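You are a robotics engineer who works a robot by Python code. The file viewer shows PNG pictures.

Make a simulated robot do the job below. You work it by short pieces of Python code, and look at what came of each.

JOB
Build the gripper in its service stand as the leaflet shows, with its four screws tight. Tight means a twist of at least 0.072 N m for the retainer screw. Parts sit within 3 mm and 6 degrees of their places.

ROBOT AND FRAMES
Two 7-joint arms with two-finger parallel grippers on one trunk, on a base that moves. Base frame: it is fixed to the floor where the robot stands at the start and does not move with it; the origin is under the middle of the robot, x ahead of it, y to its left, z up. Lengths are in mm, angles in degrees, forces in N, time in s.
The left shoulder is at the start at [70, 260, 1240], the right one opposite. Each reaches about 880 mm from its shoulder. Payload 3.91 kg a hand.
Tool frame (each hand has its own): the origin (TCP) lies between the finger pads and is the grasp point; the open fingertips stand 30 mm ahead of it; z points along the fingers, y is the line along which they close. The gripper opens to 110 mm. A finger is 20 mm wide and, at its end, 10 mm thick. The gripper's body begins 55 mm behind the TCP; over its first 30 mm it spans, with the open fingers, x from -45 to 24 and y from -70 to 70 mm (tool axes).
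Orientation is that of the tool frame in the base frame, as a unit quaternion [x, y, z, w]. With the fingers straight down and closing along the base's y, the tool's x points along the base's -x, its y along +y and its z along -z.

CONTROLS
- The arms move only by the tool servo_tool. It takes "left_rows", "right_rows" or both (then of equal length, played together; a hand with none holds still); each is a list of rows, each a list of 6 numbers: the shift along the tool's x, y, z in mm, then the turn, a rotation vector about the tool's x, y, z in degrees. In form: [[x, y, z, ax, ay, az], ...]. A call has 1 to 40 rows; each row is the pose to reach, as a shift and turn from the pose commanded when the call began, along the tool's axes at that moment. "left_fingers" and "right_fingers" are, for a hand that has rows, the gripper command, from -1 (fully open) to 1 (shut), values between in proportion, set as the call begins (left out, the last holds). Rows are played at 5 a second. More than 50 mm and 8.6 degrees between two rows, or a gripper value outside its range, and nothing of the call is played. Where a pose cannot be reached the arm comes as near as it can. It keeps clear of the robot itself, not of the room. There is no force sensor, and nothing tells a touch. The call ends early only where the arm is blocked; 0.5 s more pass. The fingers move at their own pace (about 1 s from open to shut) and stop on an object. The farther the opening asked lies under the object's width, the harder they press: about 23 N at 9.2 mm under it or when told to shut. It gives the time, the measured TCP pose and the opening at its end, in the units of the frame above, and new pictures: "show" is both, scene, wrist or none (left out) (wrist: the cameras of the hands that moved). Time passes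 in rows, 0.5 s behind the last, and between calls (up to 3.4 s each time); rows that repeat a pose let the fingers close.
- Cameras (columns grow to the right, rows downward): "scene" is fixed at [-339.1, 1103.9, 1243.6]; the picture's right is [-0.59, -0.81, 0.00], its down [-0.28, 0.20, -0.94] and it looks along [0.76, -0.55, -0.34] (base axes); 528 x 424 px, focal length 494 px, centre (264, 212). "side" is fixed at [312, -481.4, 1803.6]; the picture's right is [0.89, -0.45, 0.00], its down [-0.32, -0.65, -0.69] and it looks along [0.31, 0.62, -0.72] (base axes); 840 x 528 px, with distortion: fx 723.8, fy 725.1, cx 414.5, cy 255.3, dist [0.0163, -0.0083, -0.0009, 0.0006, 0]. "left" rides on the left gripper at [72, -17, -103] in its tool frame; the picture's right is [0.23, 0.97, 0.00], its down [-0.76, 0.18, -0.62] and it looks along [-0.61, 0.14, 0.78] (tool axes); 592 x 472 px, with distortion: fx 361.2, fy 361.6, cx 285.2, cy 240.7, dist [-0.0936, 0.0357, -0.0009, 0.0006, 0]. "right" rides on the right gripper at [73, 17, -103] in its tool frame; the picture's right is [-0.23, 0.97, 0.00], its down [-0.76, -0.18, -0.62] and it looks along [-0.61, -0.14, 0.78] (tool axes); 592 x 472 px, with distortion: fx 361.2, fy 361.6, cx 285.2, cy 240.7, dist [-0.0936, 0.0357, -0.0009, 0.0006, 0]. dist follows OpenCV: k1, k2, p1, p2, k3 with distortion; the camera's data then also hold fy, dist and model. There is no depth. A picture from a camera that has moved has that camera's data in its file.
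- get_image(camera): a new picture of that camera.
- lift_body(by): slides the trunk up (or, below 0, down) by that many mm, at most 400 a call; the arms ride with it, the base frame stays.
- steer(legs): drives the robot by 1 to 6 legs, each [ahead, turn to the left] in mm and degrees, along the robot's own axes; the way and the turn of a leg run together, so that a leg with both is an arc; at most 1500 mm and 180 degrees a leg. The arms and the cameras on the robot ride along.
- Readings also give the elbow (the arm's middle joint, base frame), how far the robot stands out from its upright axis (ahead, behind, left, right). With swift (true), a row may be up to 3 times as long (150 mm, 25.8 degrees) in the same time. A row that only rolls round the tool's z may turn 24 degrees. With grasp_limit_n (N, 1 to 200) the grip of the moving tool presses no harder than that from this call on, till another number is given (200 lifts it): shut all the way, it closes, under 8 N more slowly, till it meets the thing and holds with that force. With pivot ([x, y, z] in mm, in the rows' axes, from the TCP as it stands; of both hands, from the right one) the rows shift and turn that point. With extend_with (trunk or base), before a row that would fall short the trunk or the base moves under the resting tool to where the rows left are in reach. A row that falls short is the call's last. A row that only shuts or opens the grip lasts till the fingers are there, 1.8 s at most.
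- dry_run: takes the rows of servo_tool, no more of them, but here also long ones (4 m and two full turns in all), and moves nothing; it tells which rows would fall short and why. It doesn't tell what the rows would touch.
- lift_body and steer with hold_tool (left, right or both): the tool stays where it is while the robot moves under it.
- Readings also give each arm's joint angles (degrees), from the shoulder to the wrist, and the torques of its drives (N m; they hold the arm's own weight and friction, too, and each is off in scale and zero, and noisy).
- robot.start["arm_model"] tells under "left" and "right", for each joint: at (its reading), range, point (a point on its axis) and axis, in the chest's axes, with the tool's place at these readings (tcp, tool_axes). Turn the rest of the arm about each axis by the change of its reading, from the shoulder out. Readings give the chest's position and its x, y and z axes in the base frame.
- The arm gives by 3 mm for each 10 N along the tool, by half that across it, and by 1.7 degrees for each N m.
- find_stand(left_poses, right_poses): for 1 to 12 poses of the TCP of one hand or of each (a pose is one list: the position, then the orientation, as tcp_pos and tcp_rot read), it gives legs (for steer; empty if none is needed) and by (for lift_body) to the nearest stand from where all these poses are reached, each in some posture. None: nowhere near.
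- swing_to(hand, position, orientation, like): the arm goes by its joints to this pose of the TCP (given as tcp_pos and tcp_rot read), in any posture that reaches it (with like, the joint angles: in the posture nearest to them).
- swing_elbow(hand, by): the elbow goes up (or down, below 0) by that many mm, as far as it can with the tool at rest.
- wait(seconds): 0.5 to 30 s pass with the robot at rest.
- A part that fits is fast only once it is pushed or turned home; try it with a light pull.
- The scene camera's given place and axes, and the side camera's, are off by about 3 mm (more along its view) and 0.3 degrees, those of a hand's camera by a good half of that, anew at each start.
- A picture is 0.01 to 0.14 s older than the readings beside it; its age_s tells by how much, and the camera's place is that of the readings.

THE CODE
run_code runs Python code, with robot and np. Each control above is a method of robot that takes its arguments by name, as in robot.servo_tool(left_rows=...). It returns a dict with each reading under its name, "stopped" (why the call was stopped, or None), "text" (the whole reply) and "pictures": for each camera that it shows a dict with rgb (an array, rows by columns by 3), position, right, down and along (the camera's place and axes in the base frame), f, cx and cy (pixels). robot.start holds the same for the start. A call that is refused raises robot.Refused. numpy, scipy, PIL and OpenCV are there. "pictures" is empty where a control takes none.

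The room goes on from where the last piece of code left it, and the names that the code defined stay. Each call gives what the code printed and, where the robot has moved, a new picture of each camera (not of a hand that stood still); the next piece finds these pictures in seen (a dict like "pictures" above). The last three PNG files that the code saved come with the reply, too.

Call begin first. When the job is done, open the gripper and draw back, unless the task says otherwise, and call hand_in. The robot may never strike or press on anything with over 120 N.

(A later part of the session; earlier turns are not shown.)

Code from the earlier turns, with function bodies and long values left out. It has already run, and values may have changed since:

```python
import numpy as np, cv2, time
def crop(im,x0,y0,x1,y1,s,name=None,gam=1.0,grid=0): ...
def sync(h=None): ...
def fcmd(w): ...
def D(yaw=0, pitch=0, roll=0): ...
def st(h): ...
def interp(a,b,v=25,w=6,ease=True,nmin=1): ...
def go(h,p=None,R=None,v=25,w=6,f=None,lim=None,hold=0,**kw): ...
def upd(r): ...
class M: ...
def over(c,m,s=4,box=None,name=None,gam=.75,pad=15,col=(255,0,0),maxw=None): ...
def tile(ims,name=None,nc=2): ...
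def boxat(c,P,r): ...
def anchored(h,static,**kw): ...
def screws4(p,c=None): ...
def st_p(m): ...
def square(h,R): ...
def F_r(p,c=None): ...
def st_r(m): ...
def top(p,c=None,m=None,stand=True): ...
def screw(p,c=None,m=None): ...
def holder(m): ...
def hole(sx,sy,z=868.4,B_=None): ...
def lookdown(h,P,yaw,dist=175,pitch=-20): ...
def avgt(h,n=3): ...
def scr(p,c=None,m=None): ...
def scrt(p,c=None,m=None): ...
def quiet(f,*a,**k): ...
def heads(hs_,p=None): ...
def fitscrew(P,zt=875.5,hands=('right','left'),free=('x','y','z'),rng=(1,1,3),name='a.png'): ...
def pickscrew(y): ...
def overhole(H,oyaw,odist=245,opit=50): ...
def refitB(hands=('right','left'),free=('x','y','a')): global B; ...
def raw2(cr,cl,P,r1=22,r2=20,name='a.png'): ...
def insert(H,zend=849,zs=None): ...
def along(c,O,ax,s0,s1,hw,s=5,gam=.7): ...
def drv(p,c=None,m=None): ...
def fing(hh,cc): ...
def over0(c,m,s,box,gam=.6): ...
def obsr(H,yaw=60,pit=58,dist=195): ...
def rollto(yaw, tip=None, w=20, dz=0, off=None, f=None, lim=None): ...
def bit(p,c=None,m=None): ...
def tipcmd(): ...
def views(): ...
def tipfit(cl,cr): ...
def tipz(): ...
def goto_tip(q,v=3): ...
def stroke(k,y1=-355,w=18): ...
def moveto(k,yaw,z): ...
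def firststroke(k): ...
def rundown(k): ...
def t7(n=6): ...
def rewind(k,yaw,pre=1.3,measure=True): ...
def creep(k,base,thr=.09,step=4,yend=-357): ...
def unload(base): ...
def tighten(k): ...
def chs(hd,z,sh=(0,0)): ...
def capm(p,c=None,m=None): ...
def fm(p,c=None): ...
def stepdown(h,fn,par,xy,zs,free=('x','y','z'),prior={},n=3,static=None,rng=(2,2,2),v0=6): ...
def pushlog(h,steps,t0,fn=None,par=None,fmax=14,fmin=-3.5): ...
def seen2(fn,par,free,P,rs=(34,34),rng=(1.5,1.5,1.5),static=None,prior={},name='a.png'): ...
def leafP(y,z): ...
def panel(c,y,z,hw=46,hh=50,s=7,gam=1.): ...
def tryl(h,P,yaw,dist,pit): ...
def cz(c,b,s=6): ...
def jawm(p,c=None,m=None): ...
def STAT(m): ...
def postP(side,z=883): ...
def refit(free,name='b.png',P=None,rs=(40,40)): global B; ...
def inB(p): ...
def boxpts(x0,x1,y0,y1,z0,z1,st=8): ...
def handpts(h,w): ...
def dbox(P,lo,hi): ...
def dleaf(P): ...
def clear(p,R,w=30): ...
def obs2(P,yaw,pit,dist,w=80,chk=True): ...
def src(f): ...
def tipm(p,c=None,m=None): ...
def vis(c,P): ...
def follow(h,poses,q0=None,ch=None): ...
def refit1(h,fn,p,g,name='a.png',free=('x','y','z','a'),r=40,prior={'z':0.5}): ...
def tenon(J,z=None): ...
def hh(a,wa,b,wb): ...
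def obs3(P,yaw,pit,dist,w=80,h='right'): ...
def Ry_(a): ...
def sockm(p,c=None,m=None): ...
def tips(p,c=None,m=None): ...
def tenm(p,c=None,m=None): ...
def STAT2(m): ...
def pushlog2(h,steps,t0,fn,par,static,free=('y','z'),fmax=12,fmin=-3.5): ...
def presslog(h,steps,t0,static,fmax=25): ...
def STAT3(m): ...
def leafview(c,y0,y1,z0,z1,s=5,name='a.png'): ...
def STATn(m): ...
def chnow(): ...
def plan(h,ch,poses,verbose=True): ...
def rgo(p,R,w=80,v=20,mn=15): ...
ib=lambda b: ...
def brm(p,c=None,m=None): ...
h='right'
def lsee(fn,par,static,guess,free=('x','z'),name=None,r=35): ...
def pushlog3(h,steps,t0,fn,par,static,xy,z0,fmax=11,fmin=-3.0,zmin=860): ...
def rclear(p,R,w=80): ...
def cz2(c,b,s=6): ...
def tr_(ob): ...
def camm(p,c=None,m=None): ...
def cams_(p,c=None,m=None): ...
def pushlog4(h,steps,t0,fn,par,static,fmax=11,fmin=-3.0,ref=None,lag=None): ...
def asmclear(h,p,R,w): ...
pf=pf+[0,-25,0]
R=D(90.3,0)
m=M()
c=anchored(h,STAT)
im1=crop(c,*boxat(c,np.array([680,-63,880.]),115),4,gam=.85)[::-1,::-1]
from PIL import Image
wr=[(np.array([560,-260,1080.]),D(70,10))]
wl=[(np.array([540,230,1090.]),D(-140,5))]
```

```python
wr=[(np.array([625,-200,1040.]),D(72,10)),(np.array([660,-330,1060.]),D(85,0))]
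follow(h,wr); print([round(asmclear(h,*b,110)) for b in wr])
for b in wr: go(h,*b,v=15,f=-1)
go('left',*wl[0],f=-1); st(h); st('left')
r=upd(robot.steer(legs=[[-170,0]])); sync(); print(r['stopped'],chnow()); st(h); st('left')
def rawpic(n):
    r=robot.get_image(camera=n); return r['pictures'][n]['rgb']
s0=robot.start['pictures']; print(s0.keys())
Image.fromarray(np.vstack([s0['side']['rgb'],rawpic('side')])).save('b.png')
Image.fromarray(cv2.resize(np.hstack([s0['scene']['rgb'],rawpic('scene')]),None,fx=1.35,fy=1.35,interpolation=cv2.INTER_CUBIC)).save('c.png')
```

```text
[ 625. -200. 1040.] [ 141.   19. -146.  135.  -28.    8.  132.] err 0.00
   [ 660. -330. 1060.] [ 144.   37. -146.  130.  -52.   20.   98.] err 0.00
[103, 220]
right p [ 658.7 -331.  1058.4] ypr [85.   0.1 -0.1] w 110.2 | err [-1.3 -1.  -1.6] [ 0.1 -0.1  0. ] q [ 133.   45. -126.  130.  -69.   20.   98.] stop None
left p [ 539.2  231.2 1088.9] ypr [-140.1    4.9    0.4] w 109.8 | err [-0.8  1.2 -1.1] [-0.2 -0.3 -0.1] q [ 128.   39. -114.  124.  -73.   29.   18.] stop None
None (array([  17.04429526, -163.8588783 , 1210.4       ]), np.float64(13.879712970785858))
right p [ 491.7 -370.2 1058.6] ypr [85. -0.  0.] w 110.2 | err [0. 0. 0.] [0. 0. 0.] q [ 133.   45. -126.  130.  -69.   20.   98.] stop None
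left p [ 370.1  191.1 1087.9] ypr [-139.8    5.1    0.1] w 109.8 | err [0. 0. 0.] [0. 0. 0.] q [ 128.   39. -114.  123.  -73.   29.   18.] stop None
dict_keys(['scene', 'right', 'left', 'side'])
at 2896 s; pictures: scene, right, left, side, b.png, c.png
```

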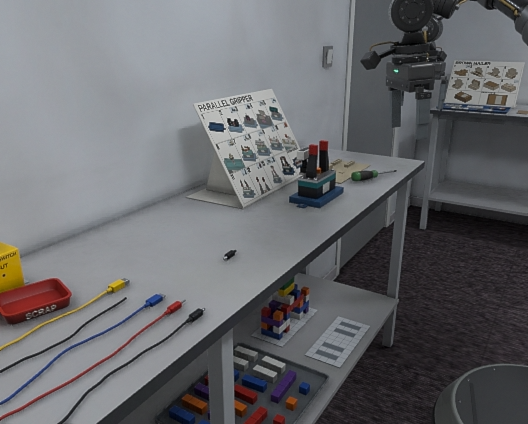

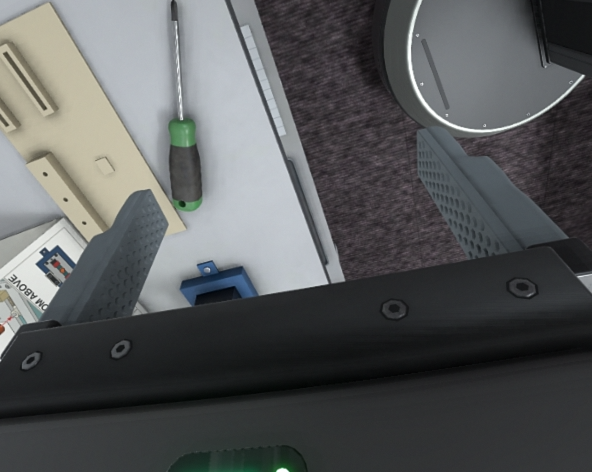

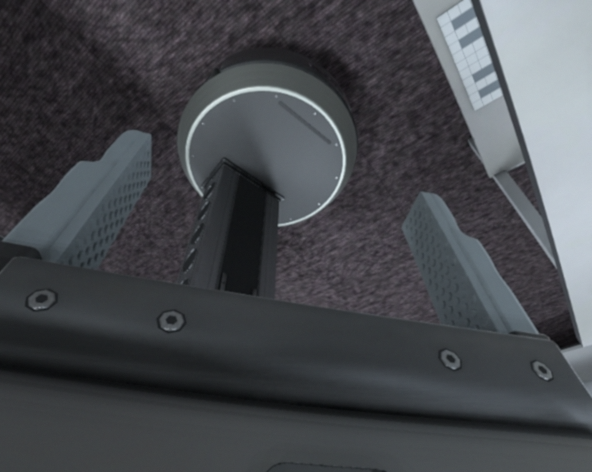

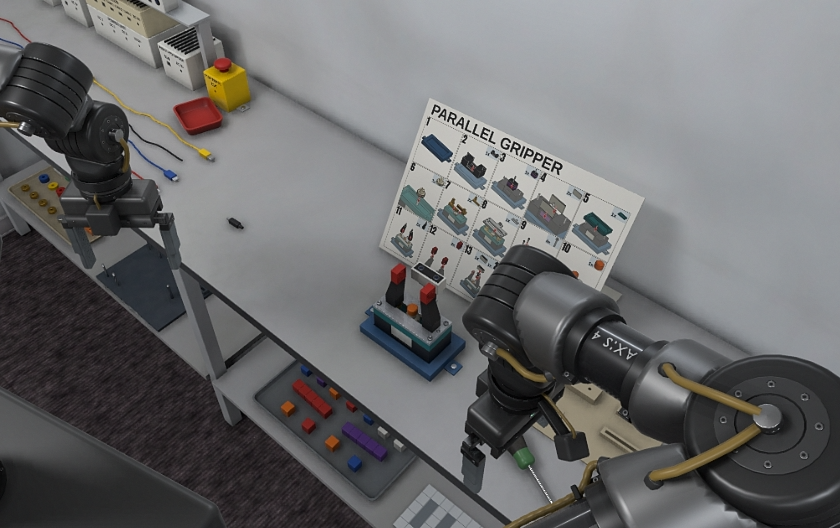

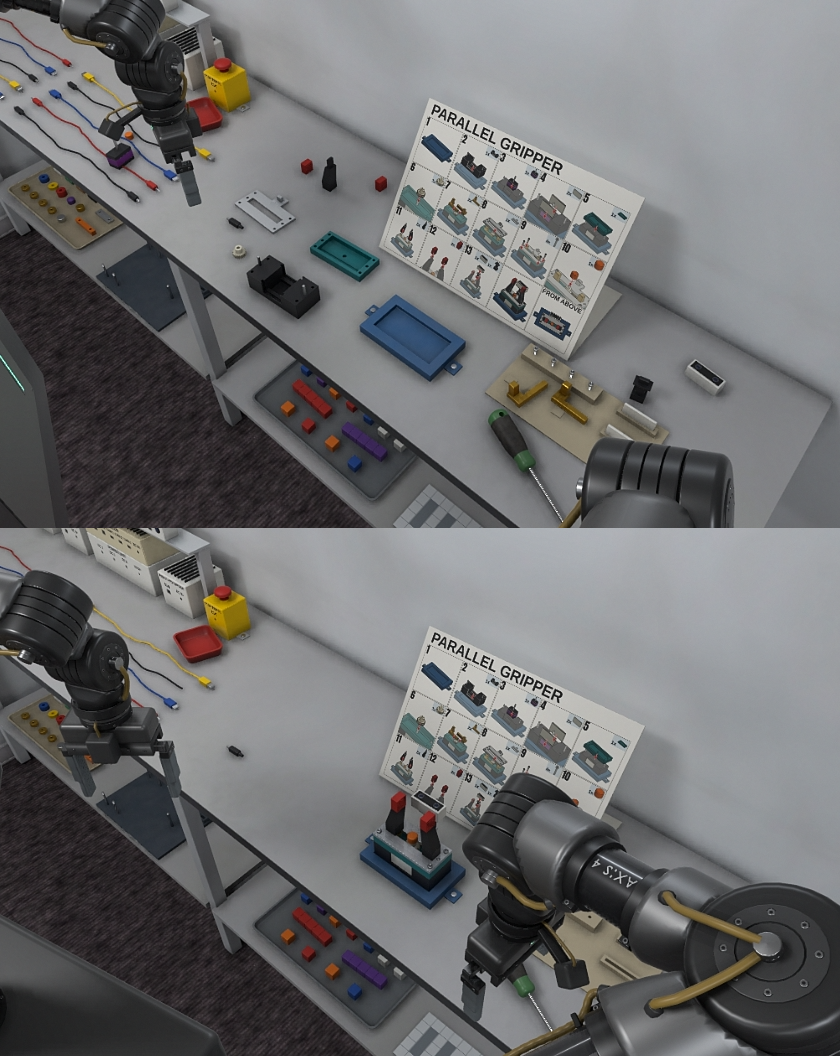

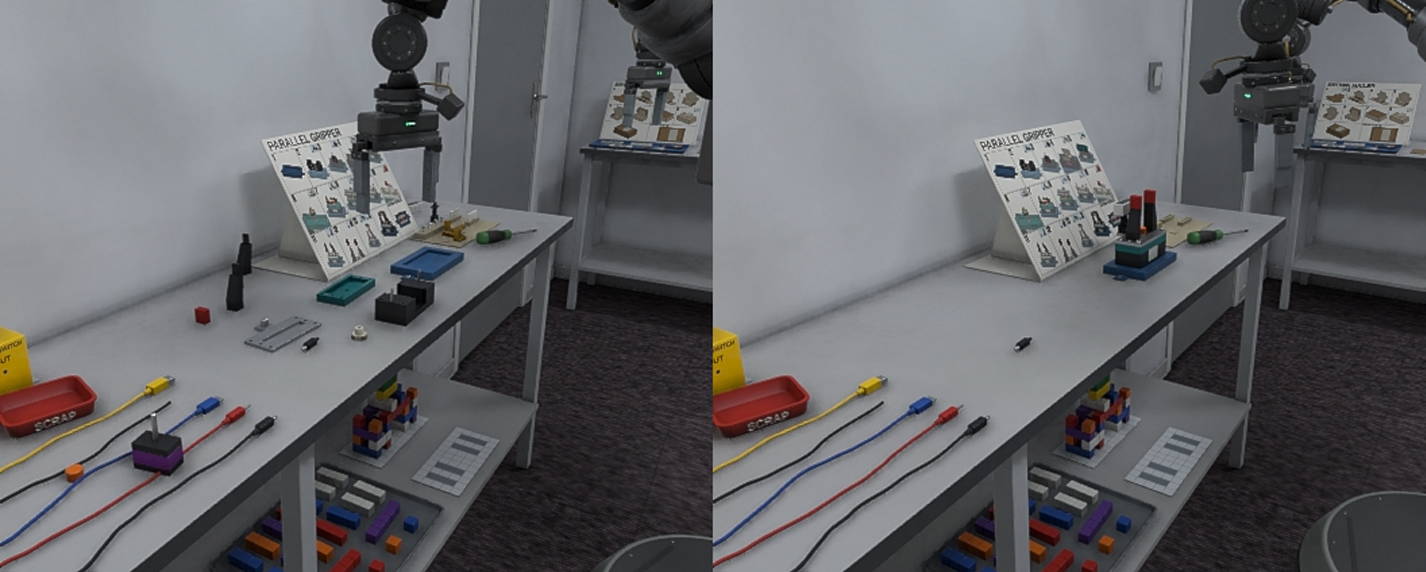

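Request:
hand_in()

```text
Handed in.
```

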